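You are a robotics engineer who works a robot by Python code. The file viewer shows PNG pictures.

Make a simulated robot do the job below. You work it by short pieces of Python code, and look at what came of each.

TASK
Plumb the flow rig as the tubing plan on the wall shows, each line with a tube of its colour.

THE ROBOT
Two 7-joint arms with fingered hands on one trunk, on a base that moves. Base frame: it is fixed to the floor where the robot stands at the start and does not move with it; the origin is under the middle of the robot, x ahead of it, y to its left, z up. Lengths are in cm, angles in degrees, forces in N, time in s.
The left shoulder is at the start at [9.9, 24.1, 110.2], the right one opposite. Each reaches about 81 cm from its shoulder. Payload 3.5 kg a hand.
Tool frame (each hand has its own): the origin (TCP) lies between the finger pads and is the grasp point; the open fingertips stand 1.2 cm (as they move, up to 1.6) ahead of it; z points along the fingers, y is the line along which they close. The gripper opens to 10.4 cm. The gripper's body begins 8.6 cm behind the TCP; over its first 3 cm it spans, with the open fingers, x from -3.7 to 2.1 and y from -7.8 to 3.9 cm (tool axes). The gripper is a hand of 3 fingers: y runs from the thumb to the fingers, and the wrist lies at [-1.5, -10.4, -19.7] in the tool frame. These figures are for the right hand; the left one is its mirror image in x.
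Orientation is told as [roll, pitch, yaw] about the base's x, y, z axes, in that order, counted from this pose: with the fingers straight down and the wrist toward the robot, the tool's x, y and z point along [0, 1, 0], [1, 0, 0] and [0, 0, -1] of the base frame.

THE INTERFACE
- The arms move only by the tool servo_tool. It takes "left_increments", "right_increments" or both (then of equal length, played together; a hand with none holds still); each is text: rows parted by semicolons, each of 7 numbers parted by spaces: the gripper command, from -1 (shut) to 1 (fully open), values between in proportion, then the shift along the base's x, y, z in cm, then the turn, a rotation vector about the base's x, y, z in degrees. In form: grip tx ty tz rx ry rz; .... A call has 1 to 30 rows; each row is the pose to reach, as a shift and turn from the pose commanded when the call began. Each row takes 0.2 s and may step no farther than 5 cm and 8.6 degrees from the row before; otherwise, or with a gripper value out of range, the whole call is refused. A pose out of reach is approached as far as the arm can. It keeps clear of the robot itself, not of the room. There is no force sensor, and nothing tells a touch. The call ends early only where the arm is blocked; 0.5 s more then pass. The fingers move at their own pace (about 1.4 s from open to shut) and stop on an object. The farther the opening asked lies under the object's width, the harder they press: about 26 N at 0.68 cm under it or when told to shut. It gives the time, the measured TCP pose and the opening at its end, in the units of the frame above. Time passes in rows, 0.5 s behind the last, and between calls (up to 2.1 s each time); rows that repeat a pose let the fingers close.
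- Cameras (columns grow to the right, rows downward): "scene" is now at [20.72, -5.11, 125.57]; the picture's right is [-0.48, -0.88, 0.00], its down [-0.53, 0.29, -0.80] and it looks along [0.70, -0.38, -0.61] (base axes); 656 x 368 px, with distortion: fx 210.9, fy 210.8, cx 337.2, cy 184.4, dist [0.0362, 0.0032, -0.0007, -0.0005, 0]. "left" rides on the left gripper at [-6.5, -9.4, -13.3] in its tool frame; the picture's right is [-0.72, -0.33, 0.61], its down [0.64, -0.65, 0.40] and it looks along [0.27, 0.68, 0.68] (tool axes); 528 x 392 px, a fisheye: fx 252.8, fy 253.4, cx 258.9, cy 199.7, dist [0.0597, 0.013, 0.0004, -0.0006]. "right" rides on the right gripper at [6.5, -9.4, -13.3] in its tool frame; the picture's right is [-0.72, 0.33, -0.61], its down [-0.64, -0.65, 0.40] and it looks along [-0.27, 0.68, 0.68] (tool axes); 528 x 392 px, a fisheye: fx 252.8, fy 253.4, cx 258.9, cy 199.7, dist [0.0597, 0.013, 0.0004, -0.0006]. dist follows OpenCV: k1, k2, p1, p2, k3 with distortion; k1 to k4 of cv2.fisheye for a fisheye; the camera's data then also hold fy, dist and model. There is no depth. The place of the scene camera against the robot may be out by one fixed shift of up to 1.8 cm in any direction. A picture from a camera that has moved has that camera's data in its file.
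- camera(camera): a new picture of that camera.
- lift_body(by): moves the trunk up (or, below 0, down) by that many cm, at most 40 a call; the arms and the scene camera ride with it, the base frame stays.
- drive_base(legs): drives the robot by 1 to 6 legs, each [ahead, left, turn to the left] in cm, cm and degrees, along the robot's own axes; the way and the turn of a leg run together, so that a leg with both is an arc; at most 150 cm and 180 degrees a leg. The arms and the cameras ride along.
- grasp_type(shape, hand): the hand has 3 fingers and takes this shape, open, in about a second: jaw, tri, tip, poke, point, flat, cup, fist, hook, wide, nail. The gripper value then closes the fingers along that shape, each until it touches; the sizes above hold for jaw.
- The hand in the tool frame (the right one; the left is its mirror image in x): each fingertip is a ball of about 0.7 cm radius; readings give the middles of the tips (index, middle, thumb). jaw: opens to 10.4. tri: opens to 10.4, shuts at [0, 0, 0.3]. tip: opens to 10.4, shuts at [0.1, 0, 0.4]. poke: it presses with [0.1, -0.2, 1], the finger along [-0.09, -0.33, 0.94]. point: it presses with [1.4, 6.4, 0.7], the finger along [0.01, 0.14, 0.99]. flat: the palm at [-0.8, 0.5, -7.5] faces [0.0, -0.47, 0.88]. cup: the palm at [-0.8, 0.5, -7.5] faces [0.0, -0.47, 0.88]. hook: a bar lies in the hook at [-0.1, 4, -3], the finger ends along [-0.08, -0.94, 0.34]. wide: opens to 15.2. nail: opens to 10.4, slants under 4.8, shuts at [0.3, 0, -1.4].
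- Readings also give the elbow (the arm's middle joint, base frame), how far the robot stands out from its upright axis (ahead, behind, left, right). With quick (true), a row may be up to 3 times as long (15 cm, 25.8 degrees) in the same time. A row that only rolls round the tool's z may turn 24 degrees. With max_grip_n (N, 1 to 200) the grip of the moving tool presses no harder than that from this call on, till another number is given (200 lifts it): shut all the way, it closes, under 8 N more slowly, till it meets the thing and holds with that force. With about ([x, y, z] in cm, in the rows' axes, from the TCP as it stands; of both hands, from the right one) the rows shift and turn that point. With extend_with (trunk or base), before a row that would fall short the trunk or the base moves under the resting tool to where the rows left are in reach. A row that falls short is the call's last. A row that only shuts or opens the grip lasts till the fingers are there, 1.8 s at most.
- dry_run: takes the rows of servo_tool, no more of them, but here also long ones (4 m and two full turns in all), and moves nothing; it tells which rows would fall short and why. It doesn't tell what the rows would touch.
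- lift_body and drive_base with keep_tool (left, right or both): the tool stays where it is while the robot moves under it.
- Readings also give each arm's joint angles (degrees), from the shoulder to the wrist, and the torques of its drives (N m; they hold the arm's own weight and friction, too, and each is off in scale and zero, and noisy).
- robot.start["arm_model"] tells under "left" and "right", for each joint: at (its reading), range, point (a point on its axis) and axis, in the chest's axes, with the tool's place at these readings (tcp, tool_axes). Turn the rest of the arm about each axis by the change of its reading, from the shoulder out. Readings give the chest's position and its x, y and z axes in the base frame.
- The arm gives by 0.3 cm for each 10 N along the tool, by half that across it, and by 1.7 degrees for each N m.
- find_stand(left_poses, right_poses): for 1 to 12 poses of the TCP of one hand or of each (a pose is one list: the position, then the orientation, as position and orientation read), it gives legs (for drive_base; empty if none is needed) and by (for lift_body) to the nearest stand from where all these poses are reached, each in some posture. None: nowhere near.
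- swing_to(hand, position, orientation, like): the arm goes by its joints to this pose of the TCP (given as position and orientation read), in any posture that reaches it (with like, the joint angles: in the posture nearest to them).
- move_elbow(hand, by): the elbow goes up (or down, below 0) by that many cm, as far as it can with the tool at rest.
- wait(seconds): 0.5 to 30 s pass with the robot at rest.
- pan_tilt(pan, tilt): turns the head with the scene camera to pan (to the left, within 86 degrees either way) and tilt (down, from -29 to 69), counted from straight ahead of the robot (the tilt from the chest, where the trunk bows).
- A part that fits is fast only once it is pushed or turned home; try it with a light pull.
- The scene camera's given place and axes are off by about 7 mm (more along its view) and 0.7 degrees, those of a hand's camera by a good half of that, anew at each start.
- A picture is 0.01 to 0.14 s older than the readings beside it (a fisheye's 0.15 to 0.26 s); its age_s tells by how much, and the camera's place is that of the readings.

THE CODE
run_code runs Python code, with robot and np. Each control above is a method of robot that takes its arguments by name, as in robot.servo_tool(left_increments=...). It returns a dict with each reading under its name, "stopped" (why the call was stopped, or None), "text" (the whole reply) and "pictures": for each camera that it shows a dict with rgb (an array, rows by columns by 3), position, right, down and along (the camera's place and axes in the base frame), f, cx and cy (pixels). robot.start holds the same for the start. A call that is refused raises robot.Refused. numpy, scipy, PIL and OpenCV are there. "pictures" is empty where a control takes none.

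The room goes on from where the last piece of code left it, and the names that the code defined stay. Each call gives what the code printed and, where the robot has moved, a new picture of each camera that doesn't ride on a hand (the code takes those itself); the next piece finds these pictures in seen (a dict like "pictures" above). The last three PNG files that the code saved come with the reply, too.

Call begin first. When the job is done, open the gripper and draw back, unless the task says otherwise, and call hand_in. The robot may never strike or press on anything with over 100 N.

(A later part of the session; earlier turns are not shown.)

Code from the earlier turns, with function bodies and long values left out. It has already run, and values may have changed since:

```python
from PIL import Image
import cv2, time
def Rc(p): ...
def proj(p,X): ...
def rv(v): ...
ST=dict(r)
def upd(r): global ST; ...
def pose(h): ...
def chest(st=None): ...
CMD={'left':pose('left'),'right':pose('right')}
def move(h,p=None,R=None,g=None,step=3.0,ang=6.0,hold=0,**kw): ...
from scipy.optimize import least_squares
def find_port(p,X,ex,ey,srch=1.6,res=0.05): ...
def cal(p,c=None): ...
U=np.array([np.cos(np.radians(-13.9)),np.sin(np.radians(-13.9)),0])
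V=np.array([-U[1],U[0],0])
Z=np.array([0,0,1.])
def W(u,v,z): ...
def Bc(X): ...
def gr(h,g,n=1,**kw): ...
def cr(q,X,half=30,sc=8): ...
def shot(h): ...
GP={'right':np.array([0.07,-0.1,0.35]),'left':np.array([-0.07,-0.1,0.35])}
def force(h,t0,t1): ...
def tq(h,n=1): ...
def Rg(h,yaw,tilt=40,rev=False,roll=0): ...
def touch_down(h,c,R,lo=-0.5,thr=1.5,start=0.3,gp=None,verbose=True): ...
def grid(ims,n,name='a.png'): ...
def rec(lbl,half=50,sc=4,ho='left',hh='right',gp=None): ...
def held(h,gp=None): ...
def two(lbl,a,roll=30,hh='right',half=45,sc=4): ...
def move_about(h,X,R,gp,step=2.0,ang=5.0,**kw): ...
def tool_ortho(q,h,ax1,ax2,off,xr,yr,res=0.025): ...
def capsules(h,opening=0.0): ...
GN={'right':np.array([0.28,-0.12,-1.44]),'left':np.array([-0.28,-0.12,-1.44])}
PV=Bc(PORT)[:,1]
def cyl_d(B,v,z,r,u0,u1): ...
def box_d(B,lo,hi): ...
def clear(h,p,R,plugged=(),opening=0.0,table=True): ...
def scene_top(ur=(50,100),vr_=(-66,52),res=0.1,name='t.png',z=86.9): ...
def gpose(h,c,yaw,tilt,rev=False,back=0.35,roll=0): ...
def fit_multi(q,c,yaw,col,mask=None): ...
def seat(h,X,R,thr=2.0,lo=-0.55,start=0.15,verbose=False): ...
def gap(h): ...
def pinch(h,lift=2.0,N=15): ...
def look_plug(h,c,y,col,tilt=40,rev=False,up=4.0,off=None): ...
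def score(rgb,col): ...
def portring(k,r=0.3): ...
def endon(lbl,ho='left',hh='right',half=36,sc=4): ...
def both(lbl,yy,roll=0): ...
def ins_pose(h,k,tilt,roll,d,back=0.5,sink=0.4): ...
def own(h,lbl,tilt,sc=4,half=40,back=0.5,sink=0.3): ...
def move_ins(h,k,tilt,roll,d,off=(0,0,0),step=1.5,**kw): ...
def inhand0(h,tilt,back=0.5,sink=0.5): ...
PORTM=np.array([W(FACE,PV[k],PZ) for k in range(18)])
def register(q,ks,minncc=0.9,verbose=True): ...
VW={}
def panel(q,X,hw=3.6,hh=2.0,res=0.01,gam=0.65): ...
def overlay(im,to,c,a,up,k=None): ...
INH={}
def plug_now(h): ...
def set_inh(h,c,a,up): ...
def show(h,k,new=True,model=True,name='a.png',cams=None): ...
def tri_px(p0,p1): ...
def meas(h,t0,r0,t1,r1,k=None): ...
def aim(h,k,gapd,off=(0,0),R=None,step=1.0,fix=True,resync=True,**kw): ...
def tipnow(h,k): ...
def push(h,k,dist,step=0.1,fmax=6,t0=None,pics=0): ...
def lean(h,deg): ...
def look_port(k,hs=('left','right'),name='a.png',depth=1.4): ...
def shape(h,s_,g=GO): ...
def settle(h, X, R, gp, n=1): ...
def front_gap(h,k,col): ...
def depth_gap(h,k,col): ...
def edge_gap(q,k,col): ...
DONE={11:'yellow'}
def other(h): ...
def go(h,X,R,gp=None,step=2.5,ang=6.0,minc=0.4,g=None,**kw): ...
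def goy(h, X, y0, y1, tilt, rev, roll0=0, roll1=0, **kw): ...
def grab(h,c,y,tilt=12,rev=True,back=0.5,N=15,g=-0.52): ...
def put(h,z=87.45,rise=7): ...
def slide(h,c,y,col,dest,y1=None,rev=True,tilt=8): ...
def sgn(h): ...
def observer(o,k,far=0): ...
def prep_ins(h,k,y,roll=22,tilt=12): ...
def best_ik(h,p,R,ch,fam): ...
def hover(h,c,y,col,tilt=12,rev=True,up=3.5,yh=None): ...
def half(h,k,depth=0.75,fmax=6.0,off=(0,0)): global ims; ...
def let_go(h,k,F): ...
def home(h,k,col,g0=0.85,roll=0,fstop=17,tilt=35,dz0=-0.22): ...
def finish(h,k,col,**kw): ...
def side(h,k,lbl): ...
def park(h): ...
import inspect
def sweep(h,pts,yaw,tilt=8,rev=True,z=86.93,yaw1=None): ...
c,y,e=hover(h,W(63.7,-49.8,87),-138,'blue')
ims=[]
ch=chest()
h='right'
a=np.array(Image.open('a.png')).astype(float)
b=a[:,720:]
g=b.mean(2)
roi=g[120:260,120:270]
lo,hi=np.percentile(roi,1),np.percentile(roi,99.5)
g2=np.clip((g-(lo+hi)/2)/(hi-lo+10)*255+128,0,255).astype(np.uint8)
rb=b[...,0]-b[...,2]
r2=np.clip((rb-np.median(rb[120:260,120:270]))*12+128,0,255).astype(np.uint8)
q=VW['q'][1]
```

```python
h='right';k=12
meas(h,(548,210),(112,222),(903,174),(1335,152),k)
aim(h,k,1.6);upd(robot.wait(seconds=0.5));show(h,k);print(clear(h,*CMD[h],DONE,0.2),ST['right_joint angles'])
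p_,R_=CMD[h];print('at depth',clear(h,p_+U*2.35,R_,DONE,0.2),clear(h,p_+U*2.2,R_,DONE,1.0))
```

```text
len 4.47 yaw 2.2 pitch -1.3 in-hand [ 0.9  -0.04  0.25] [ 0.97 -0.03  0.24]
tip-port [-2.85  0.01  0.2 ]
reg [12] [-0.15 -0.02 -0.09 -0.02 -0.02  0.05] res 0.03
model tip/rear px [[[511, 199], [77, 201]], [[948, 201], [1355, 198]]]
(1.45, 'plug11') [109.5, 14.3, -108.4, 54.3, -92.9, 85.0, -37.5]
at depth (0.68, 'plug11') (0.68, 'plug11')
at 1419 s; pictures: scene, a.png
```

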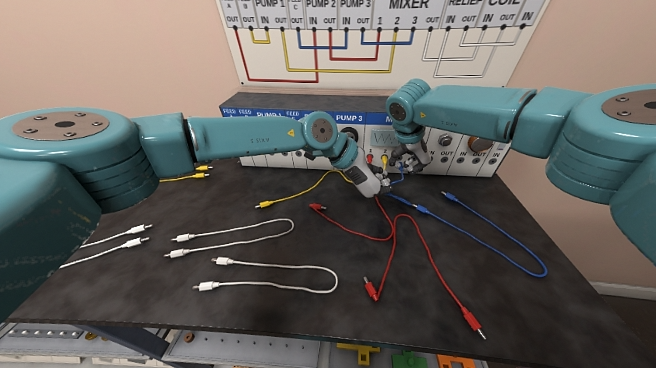

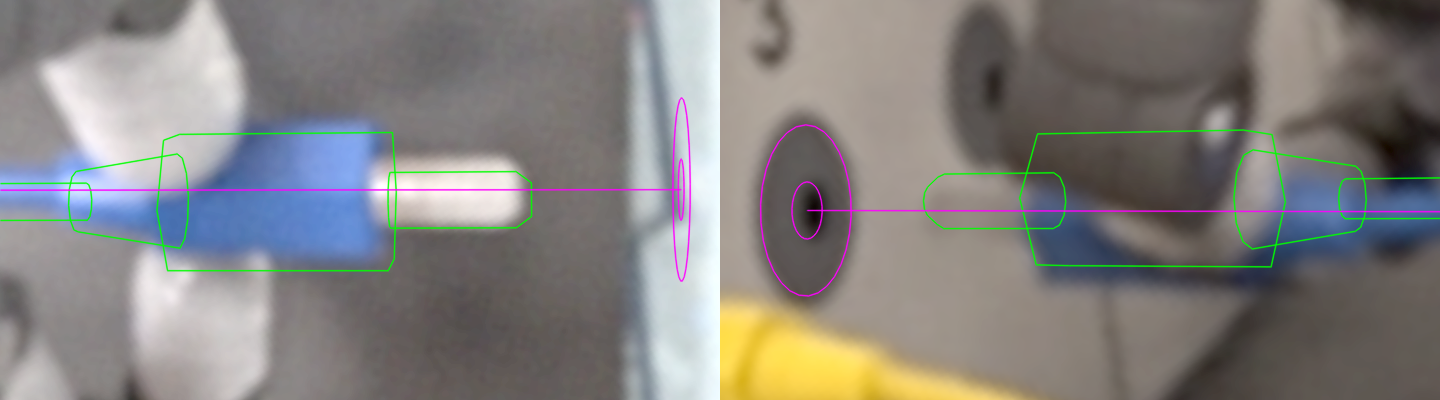

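```python
meas(h,(507,190),(72,192),(945,208),(1352,216),k)
finish(h,k,'blue')
```

```text
len 4.40 yaw 0.2 pitch 0.8 in-hand [ 0.85 -0.1   0.36] [ 0.97 -0.03  0.23]
tip-port [-1.48  0.01  0.04]
-0.3:[ 0.2  0.1 -0.4] -0.1:[ 0.2  0.2 -0.4] 0.0:[-0.  -0.1 -0. ] 0.1:[ 0.1  0.  -0.3] 0.2:[ 0.3  0.1 -0.2] 0.3:[ 1.7  0.3 -0.1] 0.4:[ 3.9  0.7 -0.2] 0.5:[ 6.4  0.9 -0.7]
clear (0.85, 'plug11') gap 2.28
Traceback (most recent call last):
  File "code129", line 2, in <module>
    finish(h,k,'blue')
    ~~~~~~^^^^^^^^^^^^
  File "code110", line 4, in finish
    if d<0.55 or gap(h)<1.9: grid(ims,3,'b.png');raise RuntimeError('half insertion doubtful')
                                                 ^^^^^^^^^^^^^^^^^^^^^^^^^^^^^^^^^^^^^^^^^^^^^
RuntimeError: half insertion doubtful
at 1430 s; pictures: scene, b.png
```

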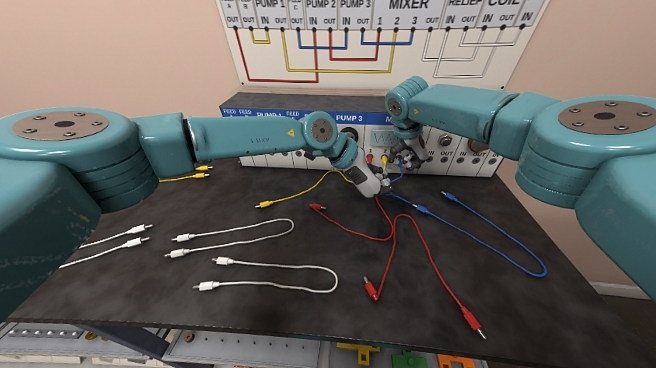

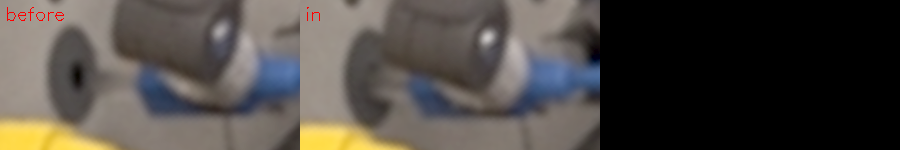

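```python
look_port(k,('right','left'),depth=0.3)
print([edge_gap(q,k,'blue') for q in VW['q']],tipnow(h,k))
```

```text
no ports
no ports
[0.23, 1.34] [ 0.25  0.2  -0.19]
at 1430 s; pictures: a.png
```

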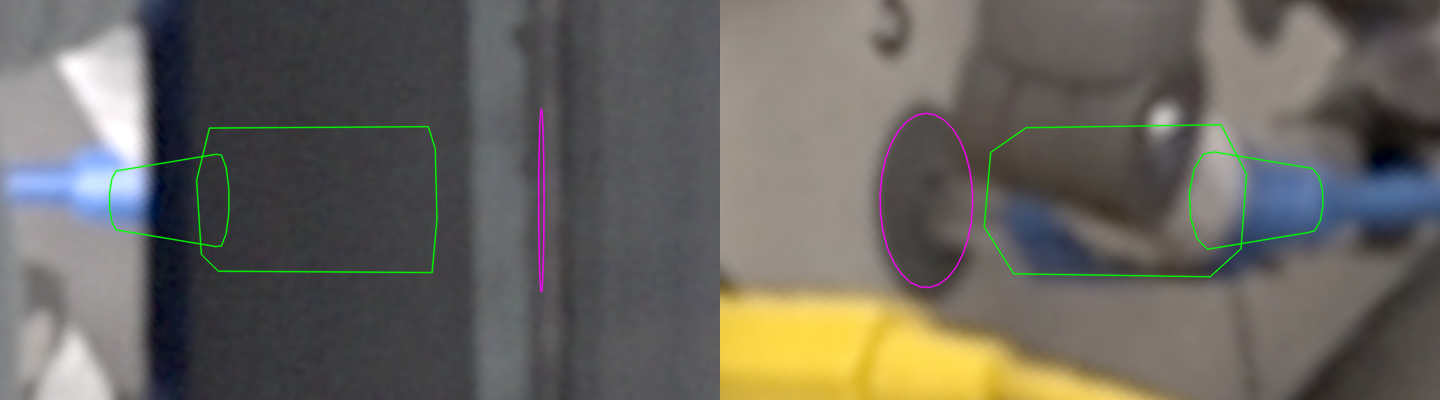

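```python
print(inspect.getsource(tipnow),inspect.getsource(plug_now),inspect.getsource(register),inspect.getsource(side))
move(h,CMD[h][0]-U*1.3,step=0.5);upd(robot.wait(seconds=0.6));show(h,k);print(tipnow(h,k),gap(h),Bc(CMD[h][0]-pose(h)[0]))
```

```text
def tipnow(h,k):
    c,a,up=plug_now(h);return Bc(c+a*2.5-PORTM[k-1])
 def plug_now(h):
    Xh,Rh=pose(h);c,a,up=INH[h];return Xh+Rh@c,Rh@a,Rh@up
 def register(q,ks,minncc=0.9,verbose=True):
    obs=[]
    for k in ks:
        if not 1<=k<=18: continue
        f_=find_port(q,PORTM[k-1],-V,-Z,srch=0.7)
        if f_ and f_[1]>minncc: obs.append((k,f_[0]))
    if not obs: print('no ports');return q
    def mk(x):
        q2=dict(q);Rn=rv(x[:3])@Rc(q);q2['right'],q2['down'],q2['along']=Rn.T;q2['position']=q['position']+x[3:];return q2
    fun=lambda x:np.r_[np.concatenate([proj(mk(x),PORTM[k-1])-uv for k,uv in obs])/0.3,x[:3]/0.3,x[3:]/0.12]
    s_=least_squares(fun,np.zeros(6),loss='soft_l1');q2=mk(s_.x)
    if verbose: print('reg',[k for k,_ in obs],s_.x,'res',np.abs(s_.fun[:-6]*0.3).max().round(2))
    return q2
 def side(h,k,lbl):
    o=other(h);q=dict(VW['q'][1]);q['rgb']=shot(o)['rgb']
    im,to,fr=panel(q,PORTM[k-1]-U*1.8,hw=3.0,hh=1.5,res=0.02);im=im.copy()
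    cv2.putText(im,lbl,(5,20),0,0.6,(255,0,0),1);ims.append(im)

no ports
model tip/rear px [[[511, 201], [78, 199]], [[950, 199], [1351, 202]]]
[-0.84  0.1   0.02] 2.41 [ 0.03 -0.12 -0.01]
at 1431 s; pictures: scene, a.png
```

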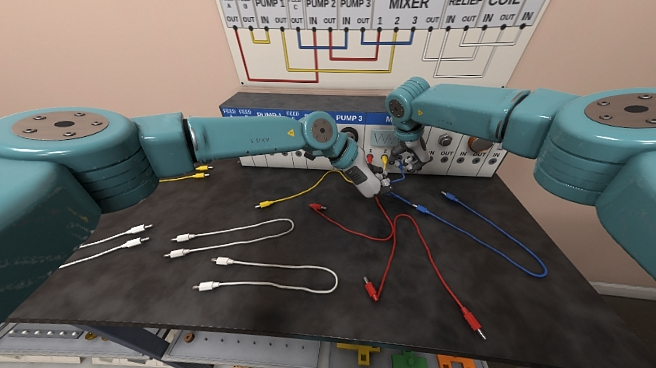

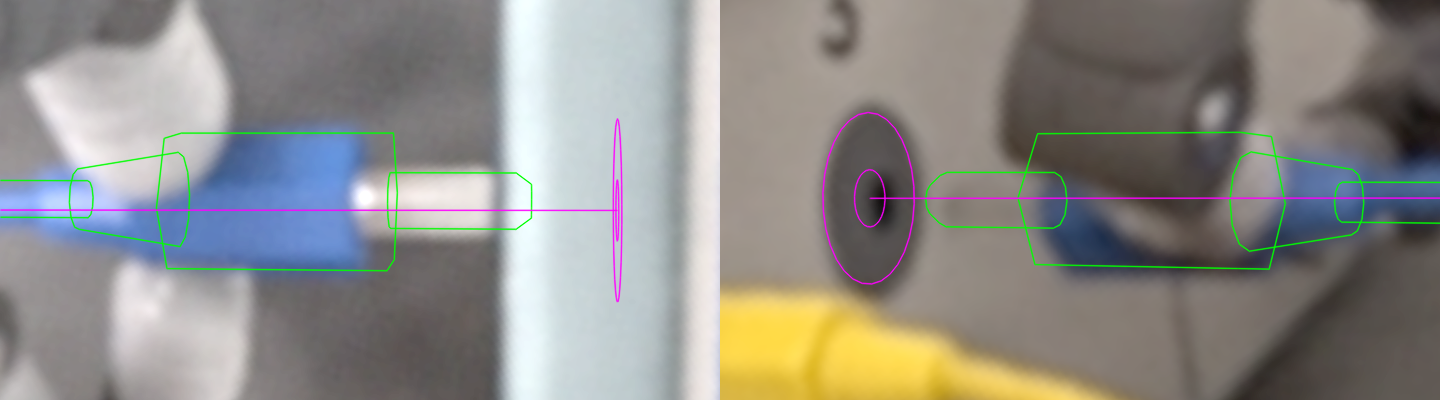

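```python
c_,a_,up_=INH[h];INH[h]=(c_-a_*0.17,a_,up_)
def probe(h,k,dv,dz,d0,depth=0.75,fmax=6.0,early=3.0):
    # from the present commanded pose (tip d0 from the face, negative = outside)
    move(h,CMD[h][0]+W(0,dv,dz));t0=tq(h,3);d=d0;log=[];lat=np.zeros(3);P0=CMD[h][0].copy()
    while d<depth-1e-6:
        st=0.2 if d<-0.25 else 0.1
        move(h,CMD[h][0]+U*st+lat);d+=st;F=force(h,t0,tq(h,2));log.append('%.1f:%s'%(d,F.round(1)))
        fl=np.sign(F[1:])*np.maximum(np.abs(F[1:])-0.8,0);lat=-W(0,*np.clip(fl*0.03,-0.06,0.06))
        if F[0]>fmax or np.linalg.norm(F[1:])>5 or (F[0]>early and d<0.5): break
    print(' '.join(log),'tip',tipnow(h,k));return d,F,P0
d,F,P0=probe(h,k,-0.12,0.06,-1.0)
look_port(k,('left',),depth=0.5)
```

```text
-0.8:[ 0.2 -0.1 -0.3] -0.6:[ 0.1  0.  -0.3] -0.4:[ 0.4  0.1 -0.3] -0.2:[ 0.4 -0.1 -0.3] -0.1:[ 0.3 -0.1 -0.5] -0.0:[ 0.3 -0.1 -0.2] 0.1:[ 0.5  0.  -0.1] 0.2:[ 0.9  0.2 -0.4] 0.3:[ 0.9  0.1 -0. ] 0.4:[ 2.2  0.2 -0.4] 0.5:[ 2.3  0.9 -0.4] 0.6:[ 4.6  1.  -0.4] 0.7:[ 3.7  1.1 -0.1] 0.8:[ 3.8  0.8 -0.4] tip [0.66 0.03 0.06]
no ports
at 1447 s; pictures: scene, a.png
```

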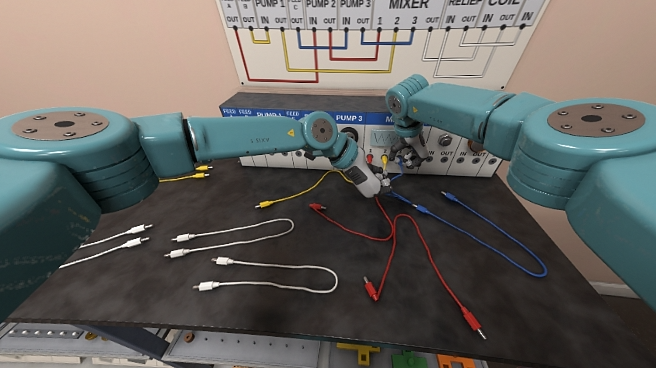

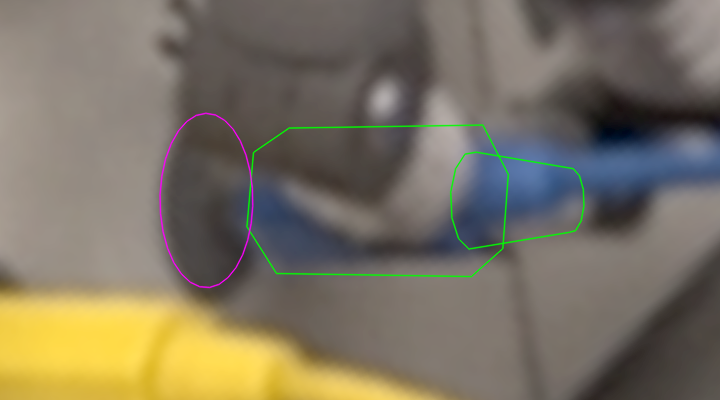

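```python
ims=[];let_go(h,k,F);grid(ims,1,'b.png')
home(h,k,'blue',g0=0.75)
```

```text
Traceback (most recent call last):
  File "code133", line 1, in <module>
    ims=[];let_go(h,k,F);grid(ims,1,'b.png')
           ~~~~~~^^^^^^^
  File "code99", line 20, in let_go
    move(h,CMD[h][0]+Z*2-U*4,step=1.5);side(h,k,'free')
                                       ~~~~^^^^^^^^^^^^
  File "code111", line 4, in side
    o=other(h);q=dict(VW['q'][1]);q['rgb']=shot(o)['rgb']
                      ~~~~~~~^^^
IndexError: list index out of range
at 1452 s; pictures: scene
```

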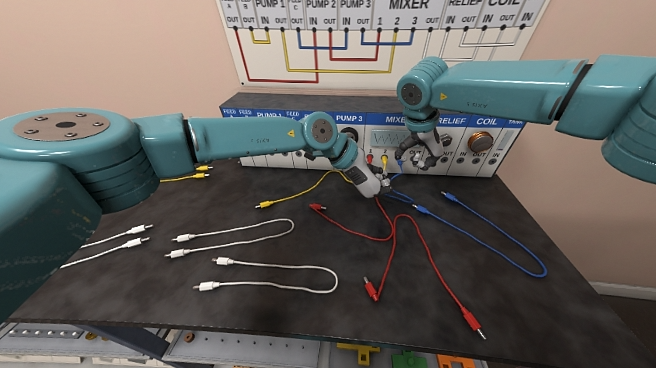

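```python
def side(h,k,lbl):
    o=other(h);q=cal(shot(o))
    im,to,fr=panel(q,PORTM[k-1]-U*1.8,hw=3.0,hh=1.5,res=0.02);im=im.copy()
    cv2.putText(im,lbl,(5,20),0,0.6,(255,0,0),1);ims.append(im)
look_port(k,('right','left'),depth=0.65);print([edge_gap(q,k,'blue') for q in VW['q']])
```

```text
[0.81, 0.75]
at 1454 s; pictures: a.png
```

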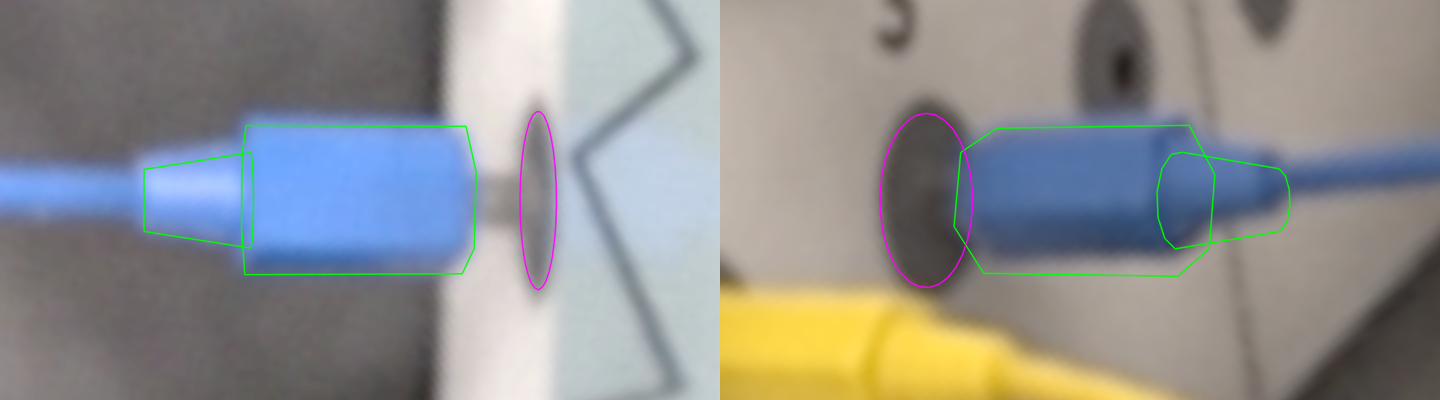

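```python
home(h,k,'blue',g0=0.78)
```

```text
bias [ 0.12 -0.14  0.06]
pinched 1.86 [1.7 0.1 5.6]
d 0.72 4/0/5 5/1/5 7/1/5 10/1/5 13/1/5 13/1/5 15/2/5 15/2/7 15/1/7 gap 1.75
gaps [0.73, 0.83]
at 1487 s; pictures: scene, a.png
```

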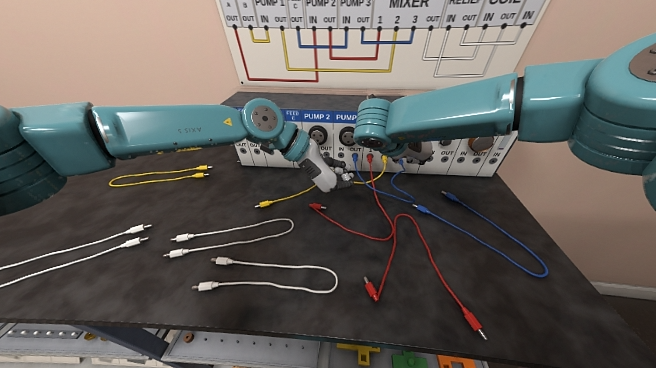

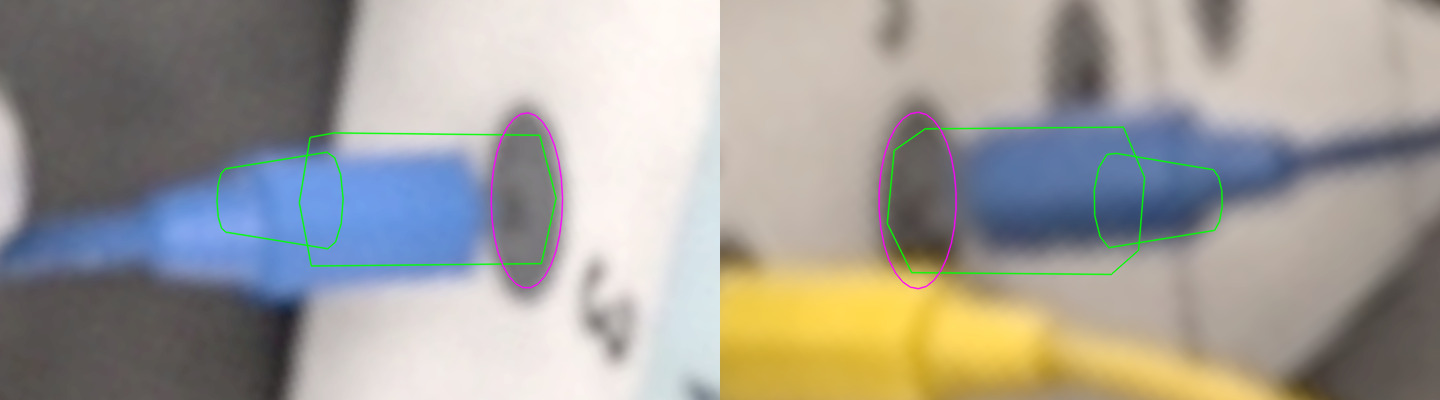

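```python
def pinch_tip(h,k,g0,dz,dv=0,tilt=35,roll=0,N=20):
    s_=sgn(h);Rt=Rg(h,0,tilt,True,roll*s_)
    Xb=PORTM[k-1]-U*(g0+1.1+0.35)+Z*dz+V*dv
    move_about(h,Xb+Z*3-U*1.0,Rt,GP[h],step=2);move_about(h,Xb+Z*2.0,Rt,GP[h])
    es=[]
    for dz_ in (1.2,0.6,0.0):
        move_about(h,Xb+Z*dz_,Rt,GP[h],step=0.6);es.append(Xb+Z*dz_-held(h))
    e=np.mean(es,0);print('bias',Bc(e))
    if np.linalg.norm(e)>0.1: move(h,CMD[h][0]+e)
    t0=tq(h,4);side(h,k,'open')
    gr(h,-1,1,max_grip_n=8);upd(robot.wait(seconds=1.0));F1=force(h,t0,tq(h,3));side(h,k,'8N')
    gr(h,-1,1,max_grip_n=N);upd(robot.wait(seconds=1.0))
    F=force(h,t0,tq(h,3));print('pinched',gap(h),F1.round(1),F.round(1));side(h,k,'20N')
    return t0
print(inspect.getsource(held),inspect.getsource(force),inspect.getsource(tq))
ims=[];t0=pinch_tip(h,k,0.78,0.2);grid(ims,3)
```

```text
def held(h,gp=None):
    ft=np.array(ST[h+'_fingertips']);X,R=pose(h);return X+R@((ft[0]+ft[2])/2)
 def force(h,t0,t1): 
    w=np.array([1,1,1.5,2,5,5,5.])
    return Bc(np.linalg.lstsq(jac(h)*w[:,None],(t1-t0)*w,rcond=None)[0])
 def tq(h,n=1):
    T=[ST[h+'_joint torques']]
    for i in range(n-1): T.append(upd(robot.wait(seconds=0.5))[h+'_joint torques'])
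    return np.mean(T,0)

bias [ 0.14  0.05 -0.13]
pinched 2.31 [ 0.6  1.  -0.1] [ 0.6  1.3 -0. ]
at 1498 s; pictures: scene, a.png
```

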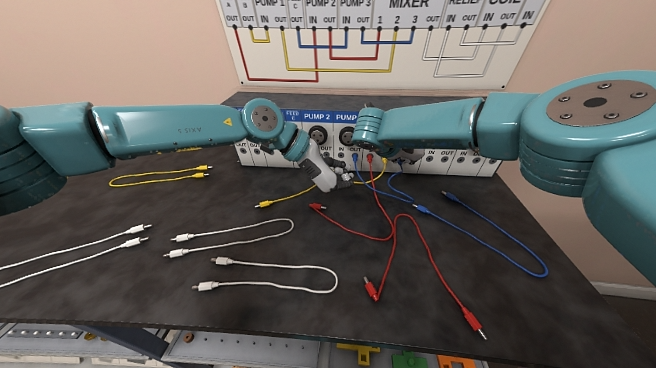

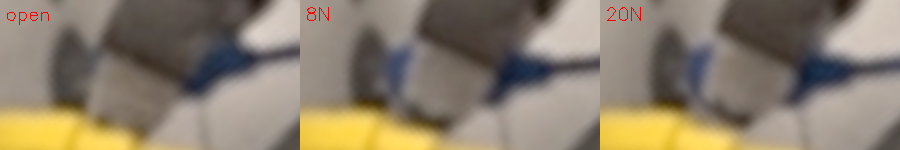

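```python
ims=[]
for i in range(6):
    move(h,CMD[h][0]-Z*0.05-V*(0.03 if i<2 else 0));F=force(h,t0,tq(h,3));print(i,F.round(1),gap(h))
    if i%2==1: side(h,k,str(i))
    if F[2]<-4: break
grid(ims,3,'b.png');look_port(k,('right','left'),depth=0.62)
```

```text
0 [ 0.6  1.2 -0.2] 2.31
1 [ 0.5  0.7 -0.6] 2.31
2 [ 0.7  0.3 -0.7] 2.52
3 [ 0.4  0.1 -0.9] 2.52
4 [-0.4  0.4 -1.4] 2.52
5 [-0.8  1.6 -2. ] 2.19
no ports
at 1507 s; pictures: scene, b.png, a.png
```

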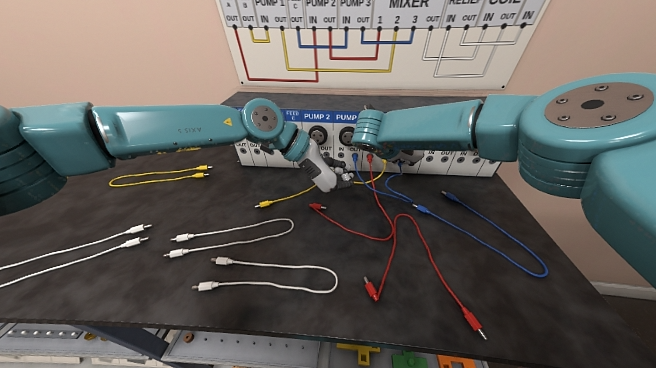

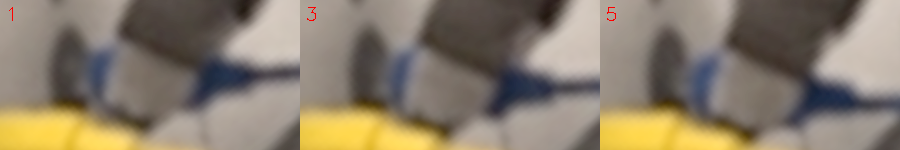

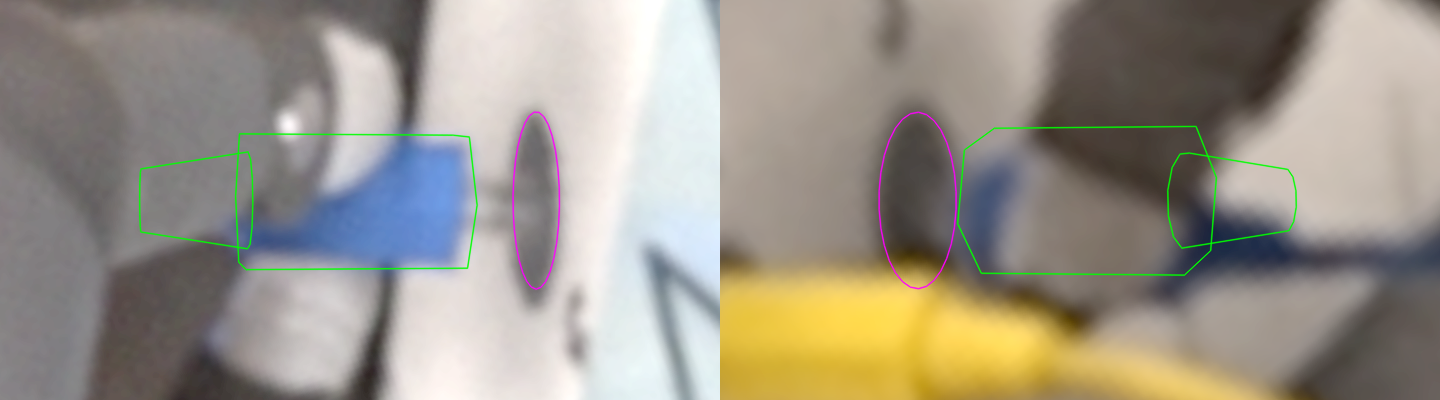

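```python
ims=[]
for i in range(3):
    move(h,CMD[h][0]+Z*0.06);F=force(h,t0,tq(h,3));print(i,F.round(1),gap(h));side(h,k,str(i))
grid(ims,3,'b.png');look_port(k,('right','left'),depth=0.55)
```

```text
0 [-1.   1.6 -1.4] 2.43
1 [-0.1  1.4 -1. ] 2.35
2 [-0.4  1.4 -0.6] 2.35
no ports
at 1511 s; pictures: scene, b.png, a.png
```

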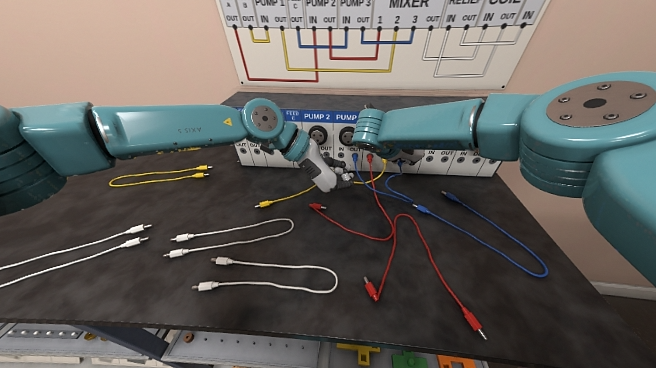

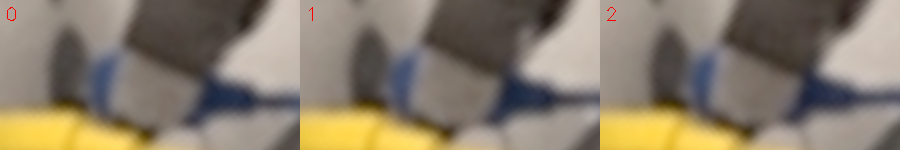

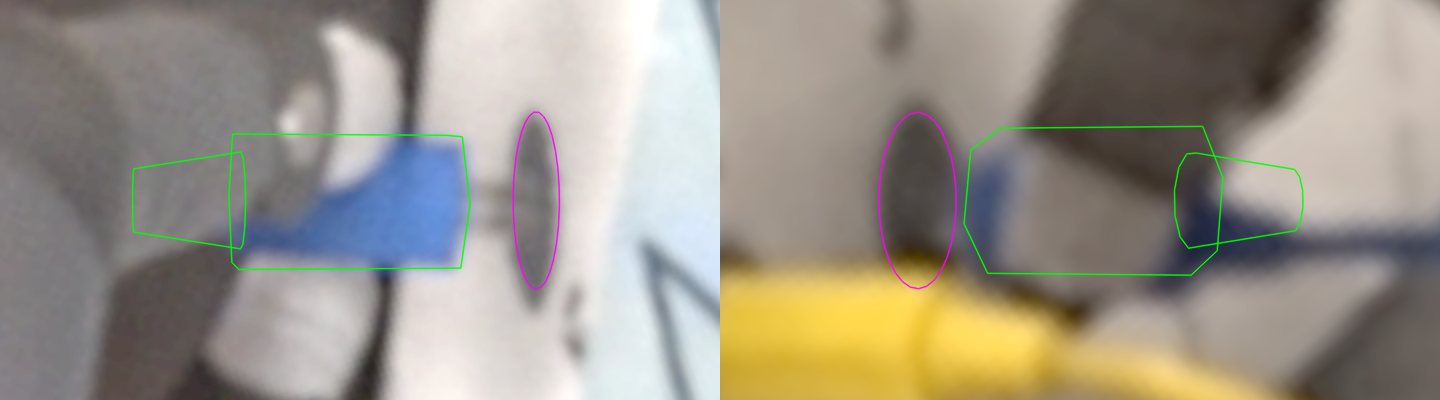

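```python
def rear_off(h,k,col,g,dist=3.2):
    q=register(cal(shot(other(h))),[k-2,k-1,k+1,k+2],verbose=False)
    X=PORTM[k-1]-U*(g+dist);d=X-q['position'];d-=U*(d@U);d/=np.linalg.norm(d);sd=np.cross(U,d);sd*=np.sign(sd[2])
    S=score(q['rgb'],col);ds=np.arange(-0.9,0.9,0.02);pr_=[]
    for du in (-0.15,0,0.15):
        uv=proj(q,X+U*du+ds[:,None]*sd).astype(np.float32);pr_.append(cv2.remap(S,uv[None,:,0],uv[None,:,1],cv2.INTER_LINEAR)[0])
    pr_=np.mean(pr_,0);w=np.maximum(pr_-(pr_.max()+pr_.min())/2,0)
    return float((w@ds)/w.sum()),Bc(sd)
ims=[]
for i in range(6):
    r,sd=rear_off(h,k,'blue',0.85);F=force(h,t0,tq(h,3));print(round(r,2),sd.round(2),F.round(1),gap(h));side(h,k,str(i))
    if abs(r)<0.07: break
    move(h,CMD[h][0]+Z*np.clip(-r*0.4,-0.08,0.08)-V*np.clip((F[1]-0.3)*0.03,-0.04,0.04))
grid(ims,3,'b.png');look_port(k,('right','left'),depth=0.55)
```

```text
no ports
-0.43 [ 0.   -0.31  0.95] [ 0.   1.1 -0.6] 2.35
no ports
-0.42 [-0.   -0.31  0.95] [-0.1  1.2 -0.5] 2.35
no ports
-0.31 [-0.   -0.31  0.95] [-0.2  0.2 -0.5] 2.23
no ports
-0.33 [-0.   -0.31  0.95] [-0.4  0.2  0.3] 2.23
no ports
-0.16 [ 0.   -0.31  0.95] [0.6 0.3 0.1] 2.26
no ports
-0.15 [-0.   -0.31  0.95] [0.4 0.3 0. ] 2.26
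no ports
at 1520 s; pictures: scene, b.png, a.png
```

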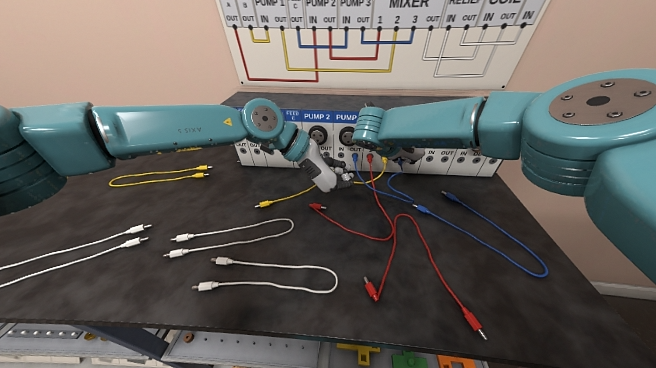

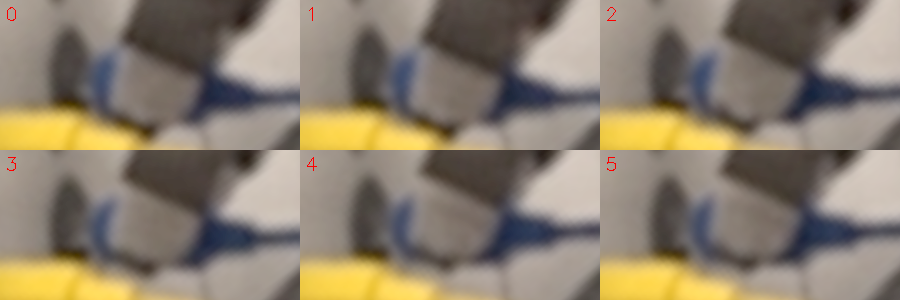

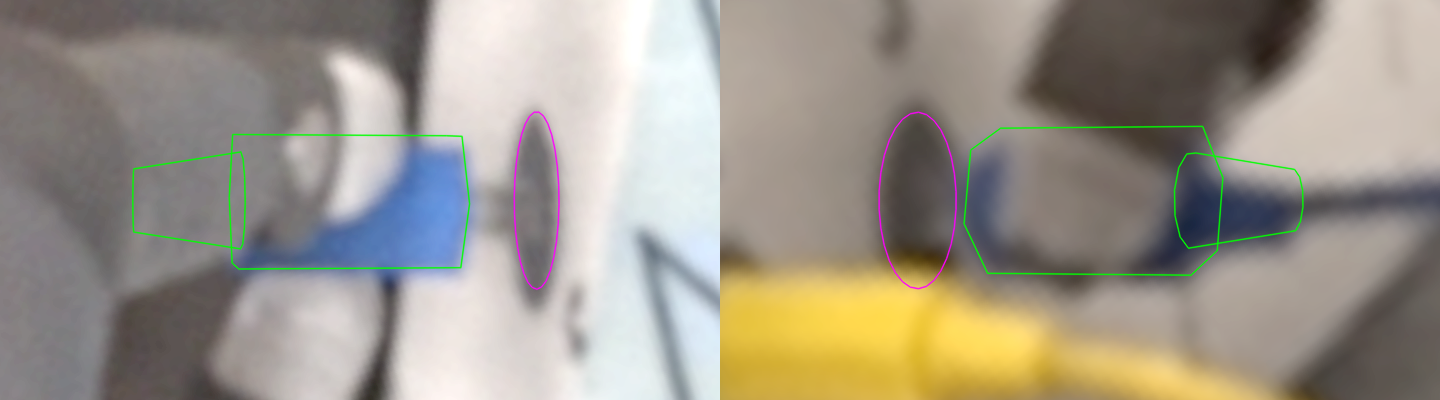

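```python
def push_home(h,k,t0,fstop=17,dmax=2.0,zl=0.12):
    gp0=gap(h);log=[];d=0;tot=np.zeros(2);i=0
    F=force(h,t0,tq(h,2))
    while d<dmax:
        Fl=F[1:]+np.array([0,0.1*max(F[0],0)]);fl=np.sign(Fl)*np.maximum(np.abs(Fl)-0.8-0.05*max(F[0],0),0)
        new=np.clip(tot-np.clip(fl*0.03,-0.05,0.05),[-0.25,-zl],[0.25,zl]);lat=W(0,*(new-tot));tot=new
        move(h,CMD[h][0]+U*0.08+lat);d+=0.08;F=force(h,t0,tq(h,2));log.append('%.0f/%.0f/%.0f'%tuple(F));i+=1
        if i%4==0: side(h,k,'%.2f'%d)
        if F[0]>fstop or np.linalg.norm(F[1:])>7 or gap(h)<gp0-0.55: break
    print('d %.2f'%d,' '.join(log),'gap',gap(h),'tot',tot);side(h,k,'end')
    return F
def off_plug(h,k,col,F):
    move(h,CMD[h][0]-U*min(0.7,max(F[0],0)*0.035),step=0.4)
    gr(h,-0.53,1,max_grip_n=200);upd(robot.wait(seconds=0.6))
    move(h,CMD[h][0]+Z*2.5-U*1.0,step=1);move(h,CMD[h][0]+Z*1-U*3.5,step=1.5);upd(robot.wait(seconds=0.5))
    look_port(k,(h,other(h)));print('gaps',[edge_gap(q,k,col) for q in VW['q']])
ims=[];F=push_home(h,k,t0);grid(ims,3,'b.png')
```

```text
d 0.16 1/1/0 1/1/-2 gap 0.92 tot [0. 0.]
at 1523 s; pictures: scene, b.png
```

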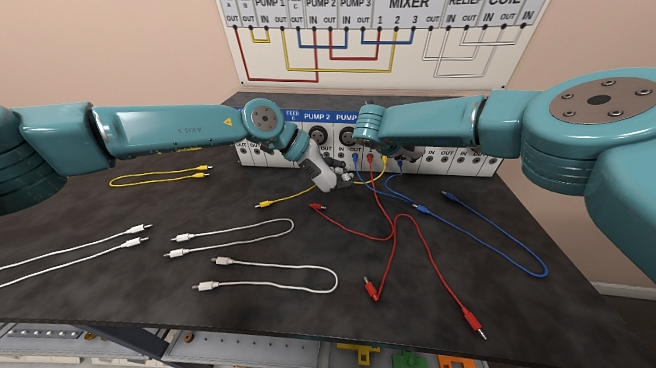

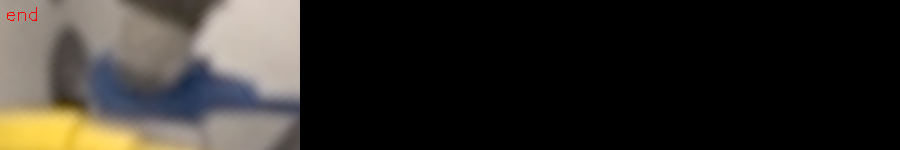

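```python
print('tips now',Bc(held(h)-PORTM[k-1]))
move(h,CMD[h][0]+Z*0.4);gr(h,-0.53,1,max_grip_n=200);upd(robot.wait(seconds=0.5))
move(h,CMD[h][0]+Z*2.5-U*1.0,step=1);move(h,CMD[h][0]+Z*0.5-U*2.5,step=1.5);upd(robot.wait(seconds=0.5))
look_port(k,(h,other(h)),depth=0.55);print('gaps',[edge_gap(q,k,'blue') for q in VW['q']])
```

```text
tips now [-1.98  0.09  0.88]
gaps [0.86, 0.79]
at 1527 s; pictures: scene, a.png
```

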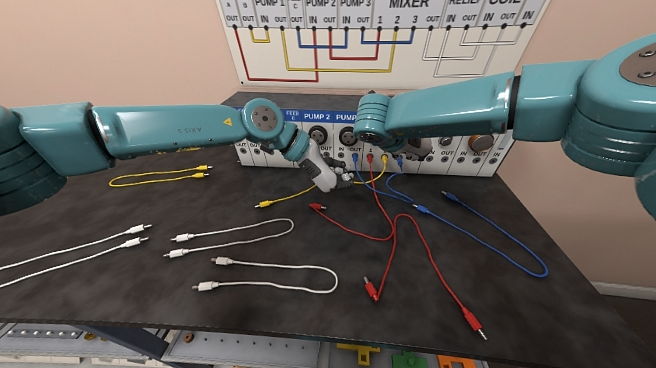

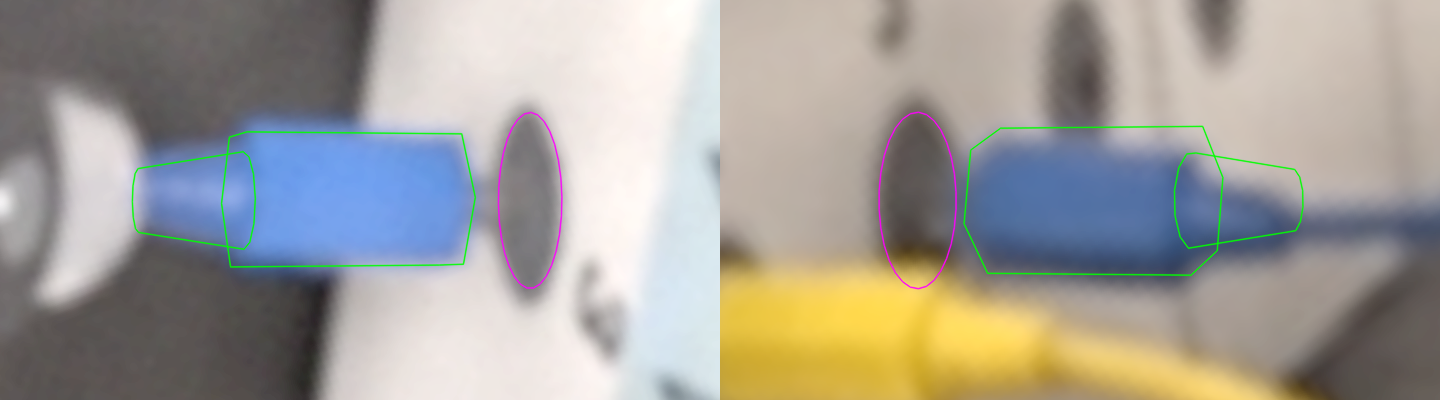

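```python
ims=[];t0=pinch_tip(h,k,0.83,-0.15,0.03);print(rear_off(h,k,'blue',0.85),Bc(held(h)-PORTM[k-1]));grid(ims,3,'b.png');look_port(k,(h,other(h)),depth=0.55)
```

```text
bias [ 0.09 -0.02  0.06]
pinched 2.3 [-0.6  0.5 -0.2] [-0.7  0.5 -0.2]
no ports
(-0.20176573490182276, array([ 0.  , -0.31,  0.95])) [-2.2   0.11 -0.07]
no ports
at 1538 s; pictures: scene, b.png, a.png
```

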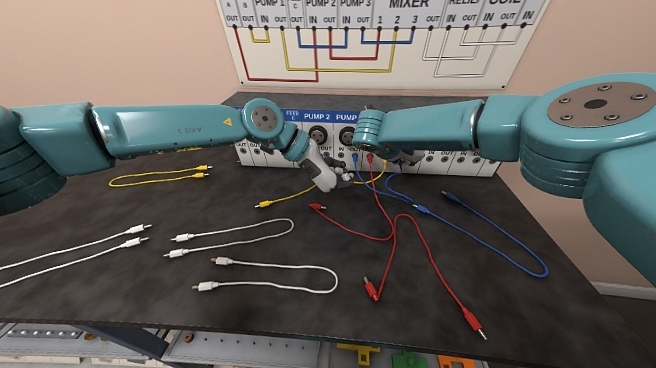

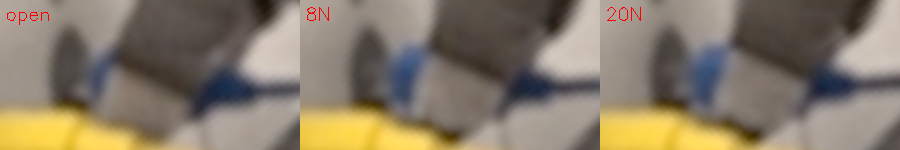

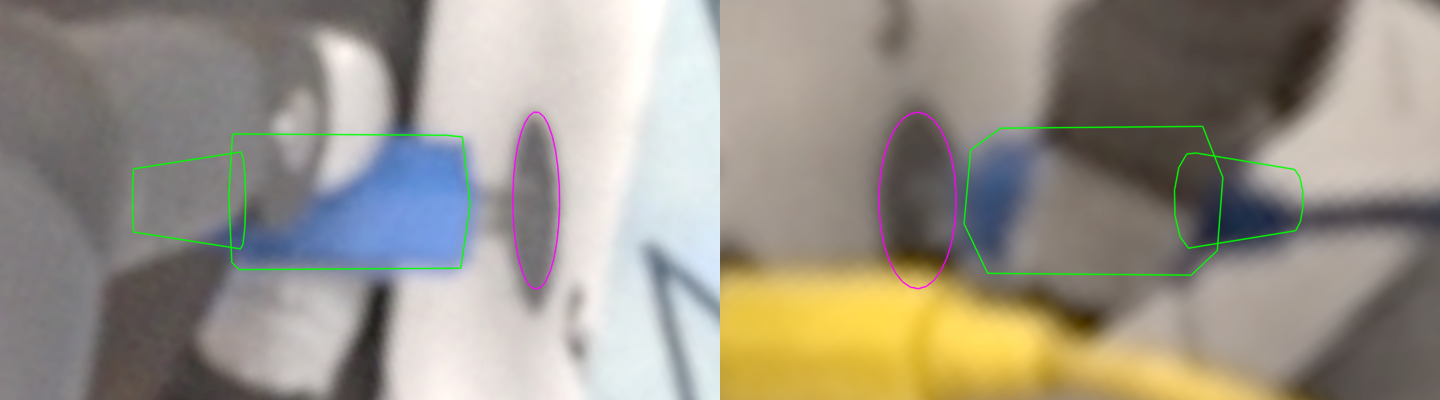

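```python
ims=[];move(h,CMD[h][0]+Z*0.06);F=push_home(h,k,t0);grid(ims,3,'b.png')
```

```text
d 1.76 3/2/-0 3/1/1 5/2/1 6/0/1 7/0/0 8/-0/0 9/1/1 9/1/1 10/1/-0 9/1/-0 8/1/-0 8/1/-0 8/-1/-1 9/0/-1 12/0/-2 13/0/-0 15/1/-1 16/2/-1 17/2/-2 16/2/-2 17/2/-1 18/2/-1 gap 2.1 tot [-0.13 -0.08]
at 1560 s; pictures: scene, b.png
```

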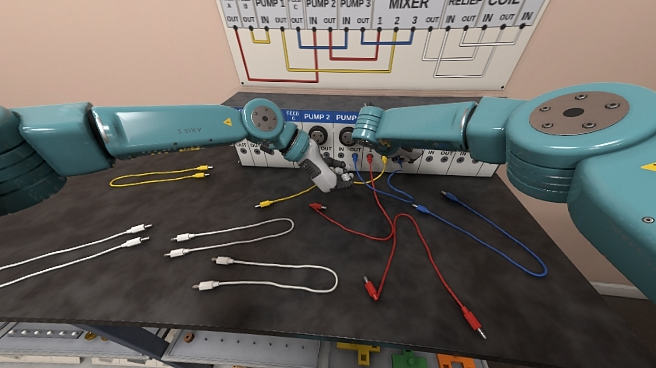

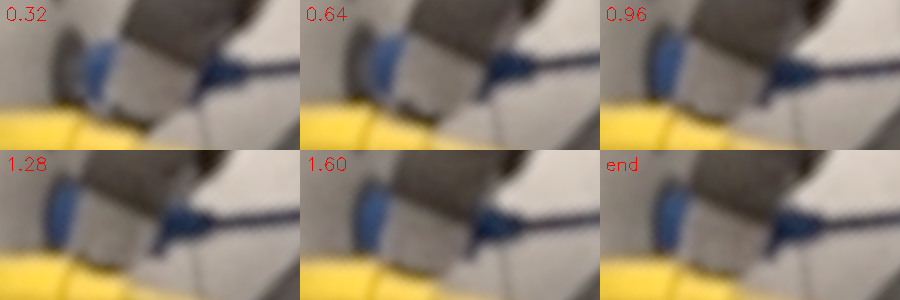

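```python
off_plug(h,k,'blue',F)
```

```text
gaps [0.04, 0.04]
at 1565 s; pictures: scene, a.png
```

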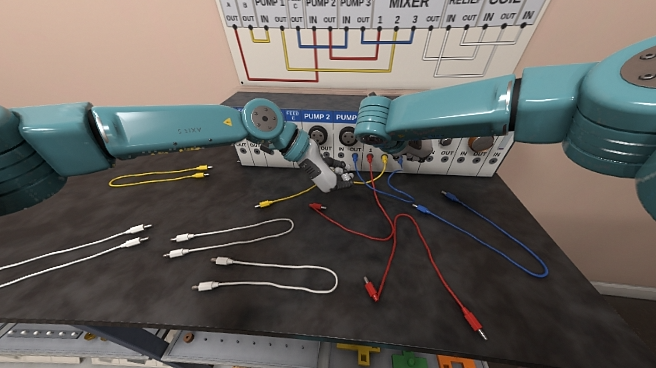

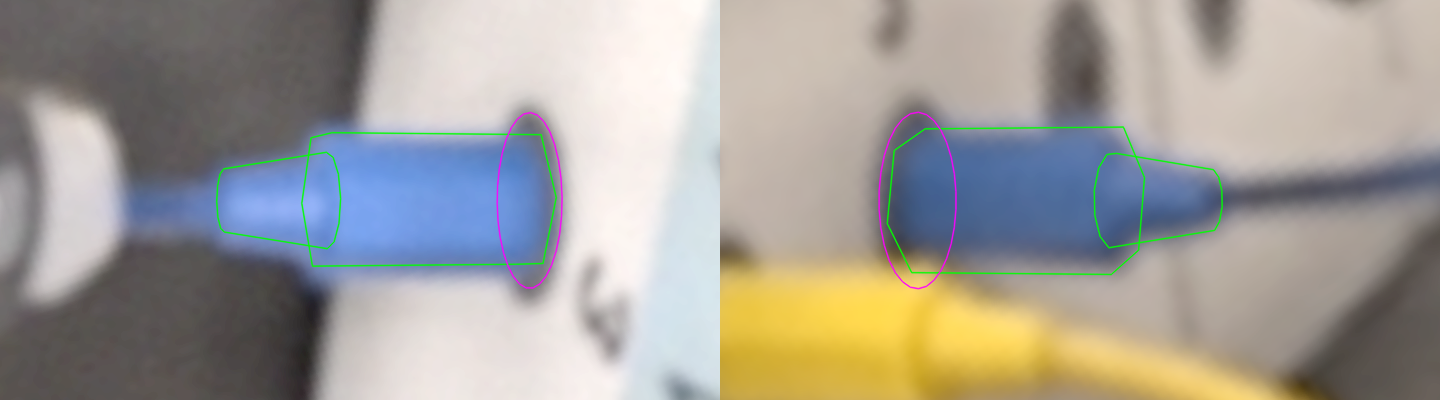

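```python
DONE[12]='blue'
def register(q,ks,minncc=0.9,verbose=True):
    obs=[]
    for k in ks:
        if not 1<=k<=18 or k in DONE: continue
        f_=find_port(q,PORTM[k-1],-V,-Z,srch=0.7)
        if f_ and f_[1]>minncc: obs.append((k,f_[0]))
    if not obs: return q
    def mk(x):
        q2=dict(q);Rn=rv(x[:3])@Rc(q);q2['right'],q2['down'],q2['along']=Rn.T;q2['position']=q['position']+x[3:];return q2
    fun=lambda x:np.r_[np.concatenate([proj(mk(x),PORTM[k-1])-uv for k,uv in obs])/0.3,x[:3]/0.3,x[3:]/0.12]
    s_=least_squares(fun,np.zeros(6),loss='soft_l1');q2=mk(s_.x)
    if verbose: print('reg',[k for k,_ in obs],s_.x,'res',np.abs(s_.fun[:-6]*0.3).max().round(2))
    return q2
def home2(h,k,col):
    global ims,T0
    o=other(h);s_=sgn(h)
    if abs(Bc(CMD[o][0])[1]-PV[k-1])<12: go(o,CMD[o][0]-V*9*sgn(o)+Z*1.8-U*1.2,CMD[o][1],gp=np.zeros(3))
    if ST[h+'_shape']!='tip':
        move_about(h,PORTM[k-1]-U*10+Z*7,Rg(h,0,25,True,10*s_),GN[h]);shape(h,'tip',-0.53)
    move_about(h,PORTM[k-1]-U*6.5+Z*3.5,Rg(h,0,35,True,0),GP[h],step=2);upd(robot.wait(seconds=0.5))
    look_port(k,(h,o),name='c.png',depth=0.6);gs=[edge_gap(q,k,col) for q in VW['q']];g0=gs[0]
    r=rear_off(h,k,col,g0)[0];print('gaps before',gs,'rear',round(r,2))
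    if not(-0.1<g0<1.15) or abs(r)>0.6: raise RuntimeError('plug not as expected')
    dz=-0.06+0.55*r
    for tr in range(3):
        ims=[];T0=pinch_tip(h,k,g0,dz);F=force(h,T0,tq(h,2))
        if abs(F[2])<2.2 and gap(h)>1.95: break
        gr(h,-0.53,1,max_grip_n=200);upd(robot.wait(seconds=0.5));dz+=0.15*np.sign(F[2]);print('again with dz',dz)
    else: raise RuntimeError('pinch not neutral')
    move(h,CMD[h][0]-Z*np.clip(r*0.3,-0.08,0.08))
    F=push_home(h,k,T0,dmax=g0+1.25);grid(ims,3,'b.png');off_plug(h,k,col,F)
def half2(h,k,tries=((0,0),(-0.12,0.06),(0.12,0.06),(0,-0.12),(0,0.17)),depth=0.75):
    aim(h,k,1.2);aim(h,k,0.7,fix=False,resync=False,step=0.5);B=CMD[h][0].copy()
    for dv,dz in tries:
        d,F,P0=probe(h,k,dv*sgn(h),dz,-0.7,depth=depth)
        if d>0.55 or (d>depth-0.05): break
        move(h,CMD[h][0]-U*0.6,step=0.5);move(h,B)
    else: raise RuntimeError('no entry')
    print('clear',clear(h,*CMD[h],DONE,0.2),'gap',gap(h));return d,F
def finish2(h,k,col,**kw):
    global ims
    d,F=half2(h,k,**kw);ims=[];side(h,k,'in')
    if gap(h)<1.9: grid(ims,3,'b.png');raise RuntimeError('half insertion doubtful')
    let_go(h,k,F);home2(h,k,col)
park('right');print(ST['left_joint angles'],ST['right_joint angles'])
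q=scene_top((48,100),(-66,20),0.08)
```

```text
[134.4, 58.9, -105.7, 100.1, -42.9, 64.1, 74.7] [150.4, 64.6, -114.6, 122.8, -103.6, 95.0, -62.6]
at 1572 s; pictures: scene, t.png
```

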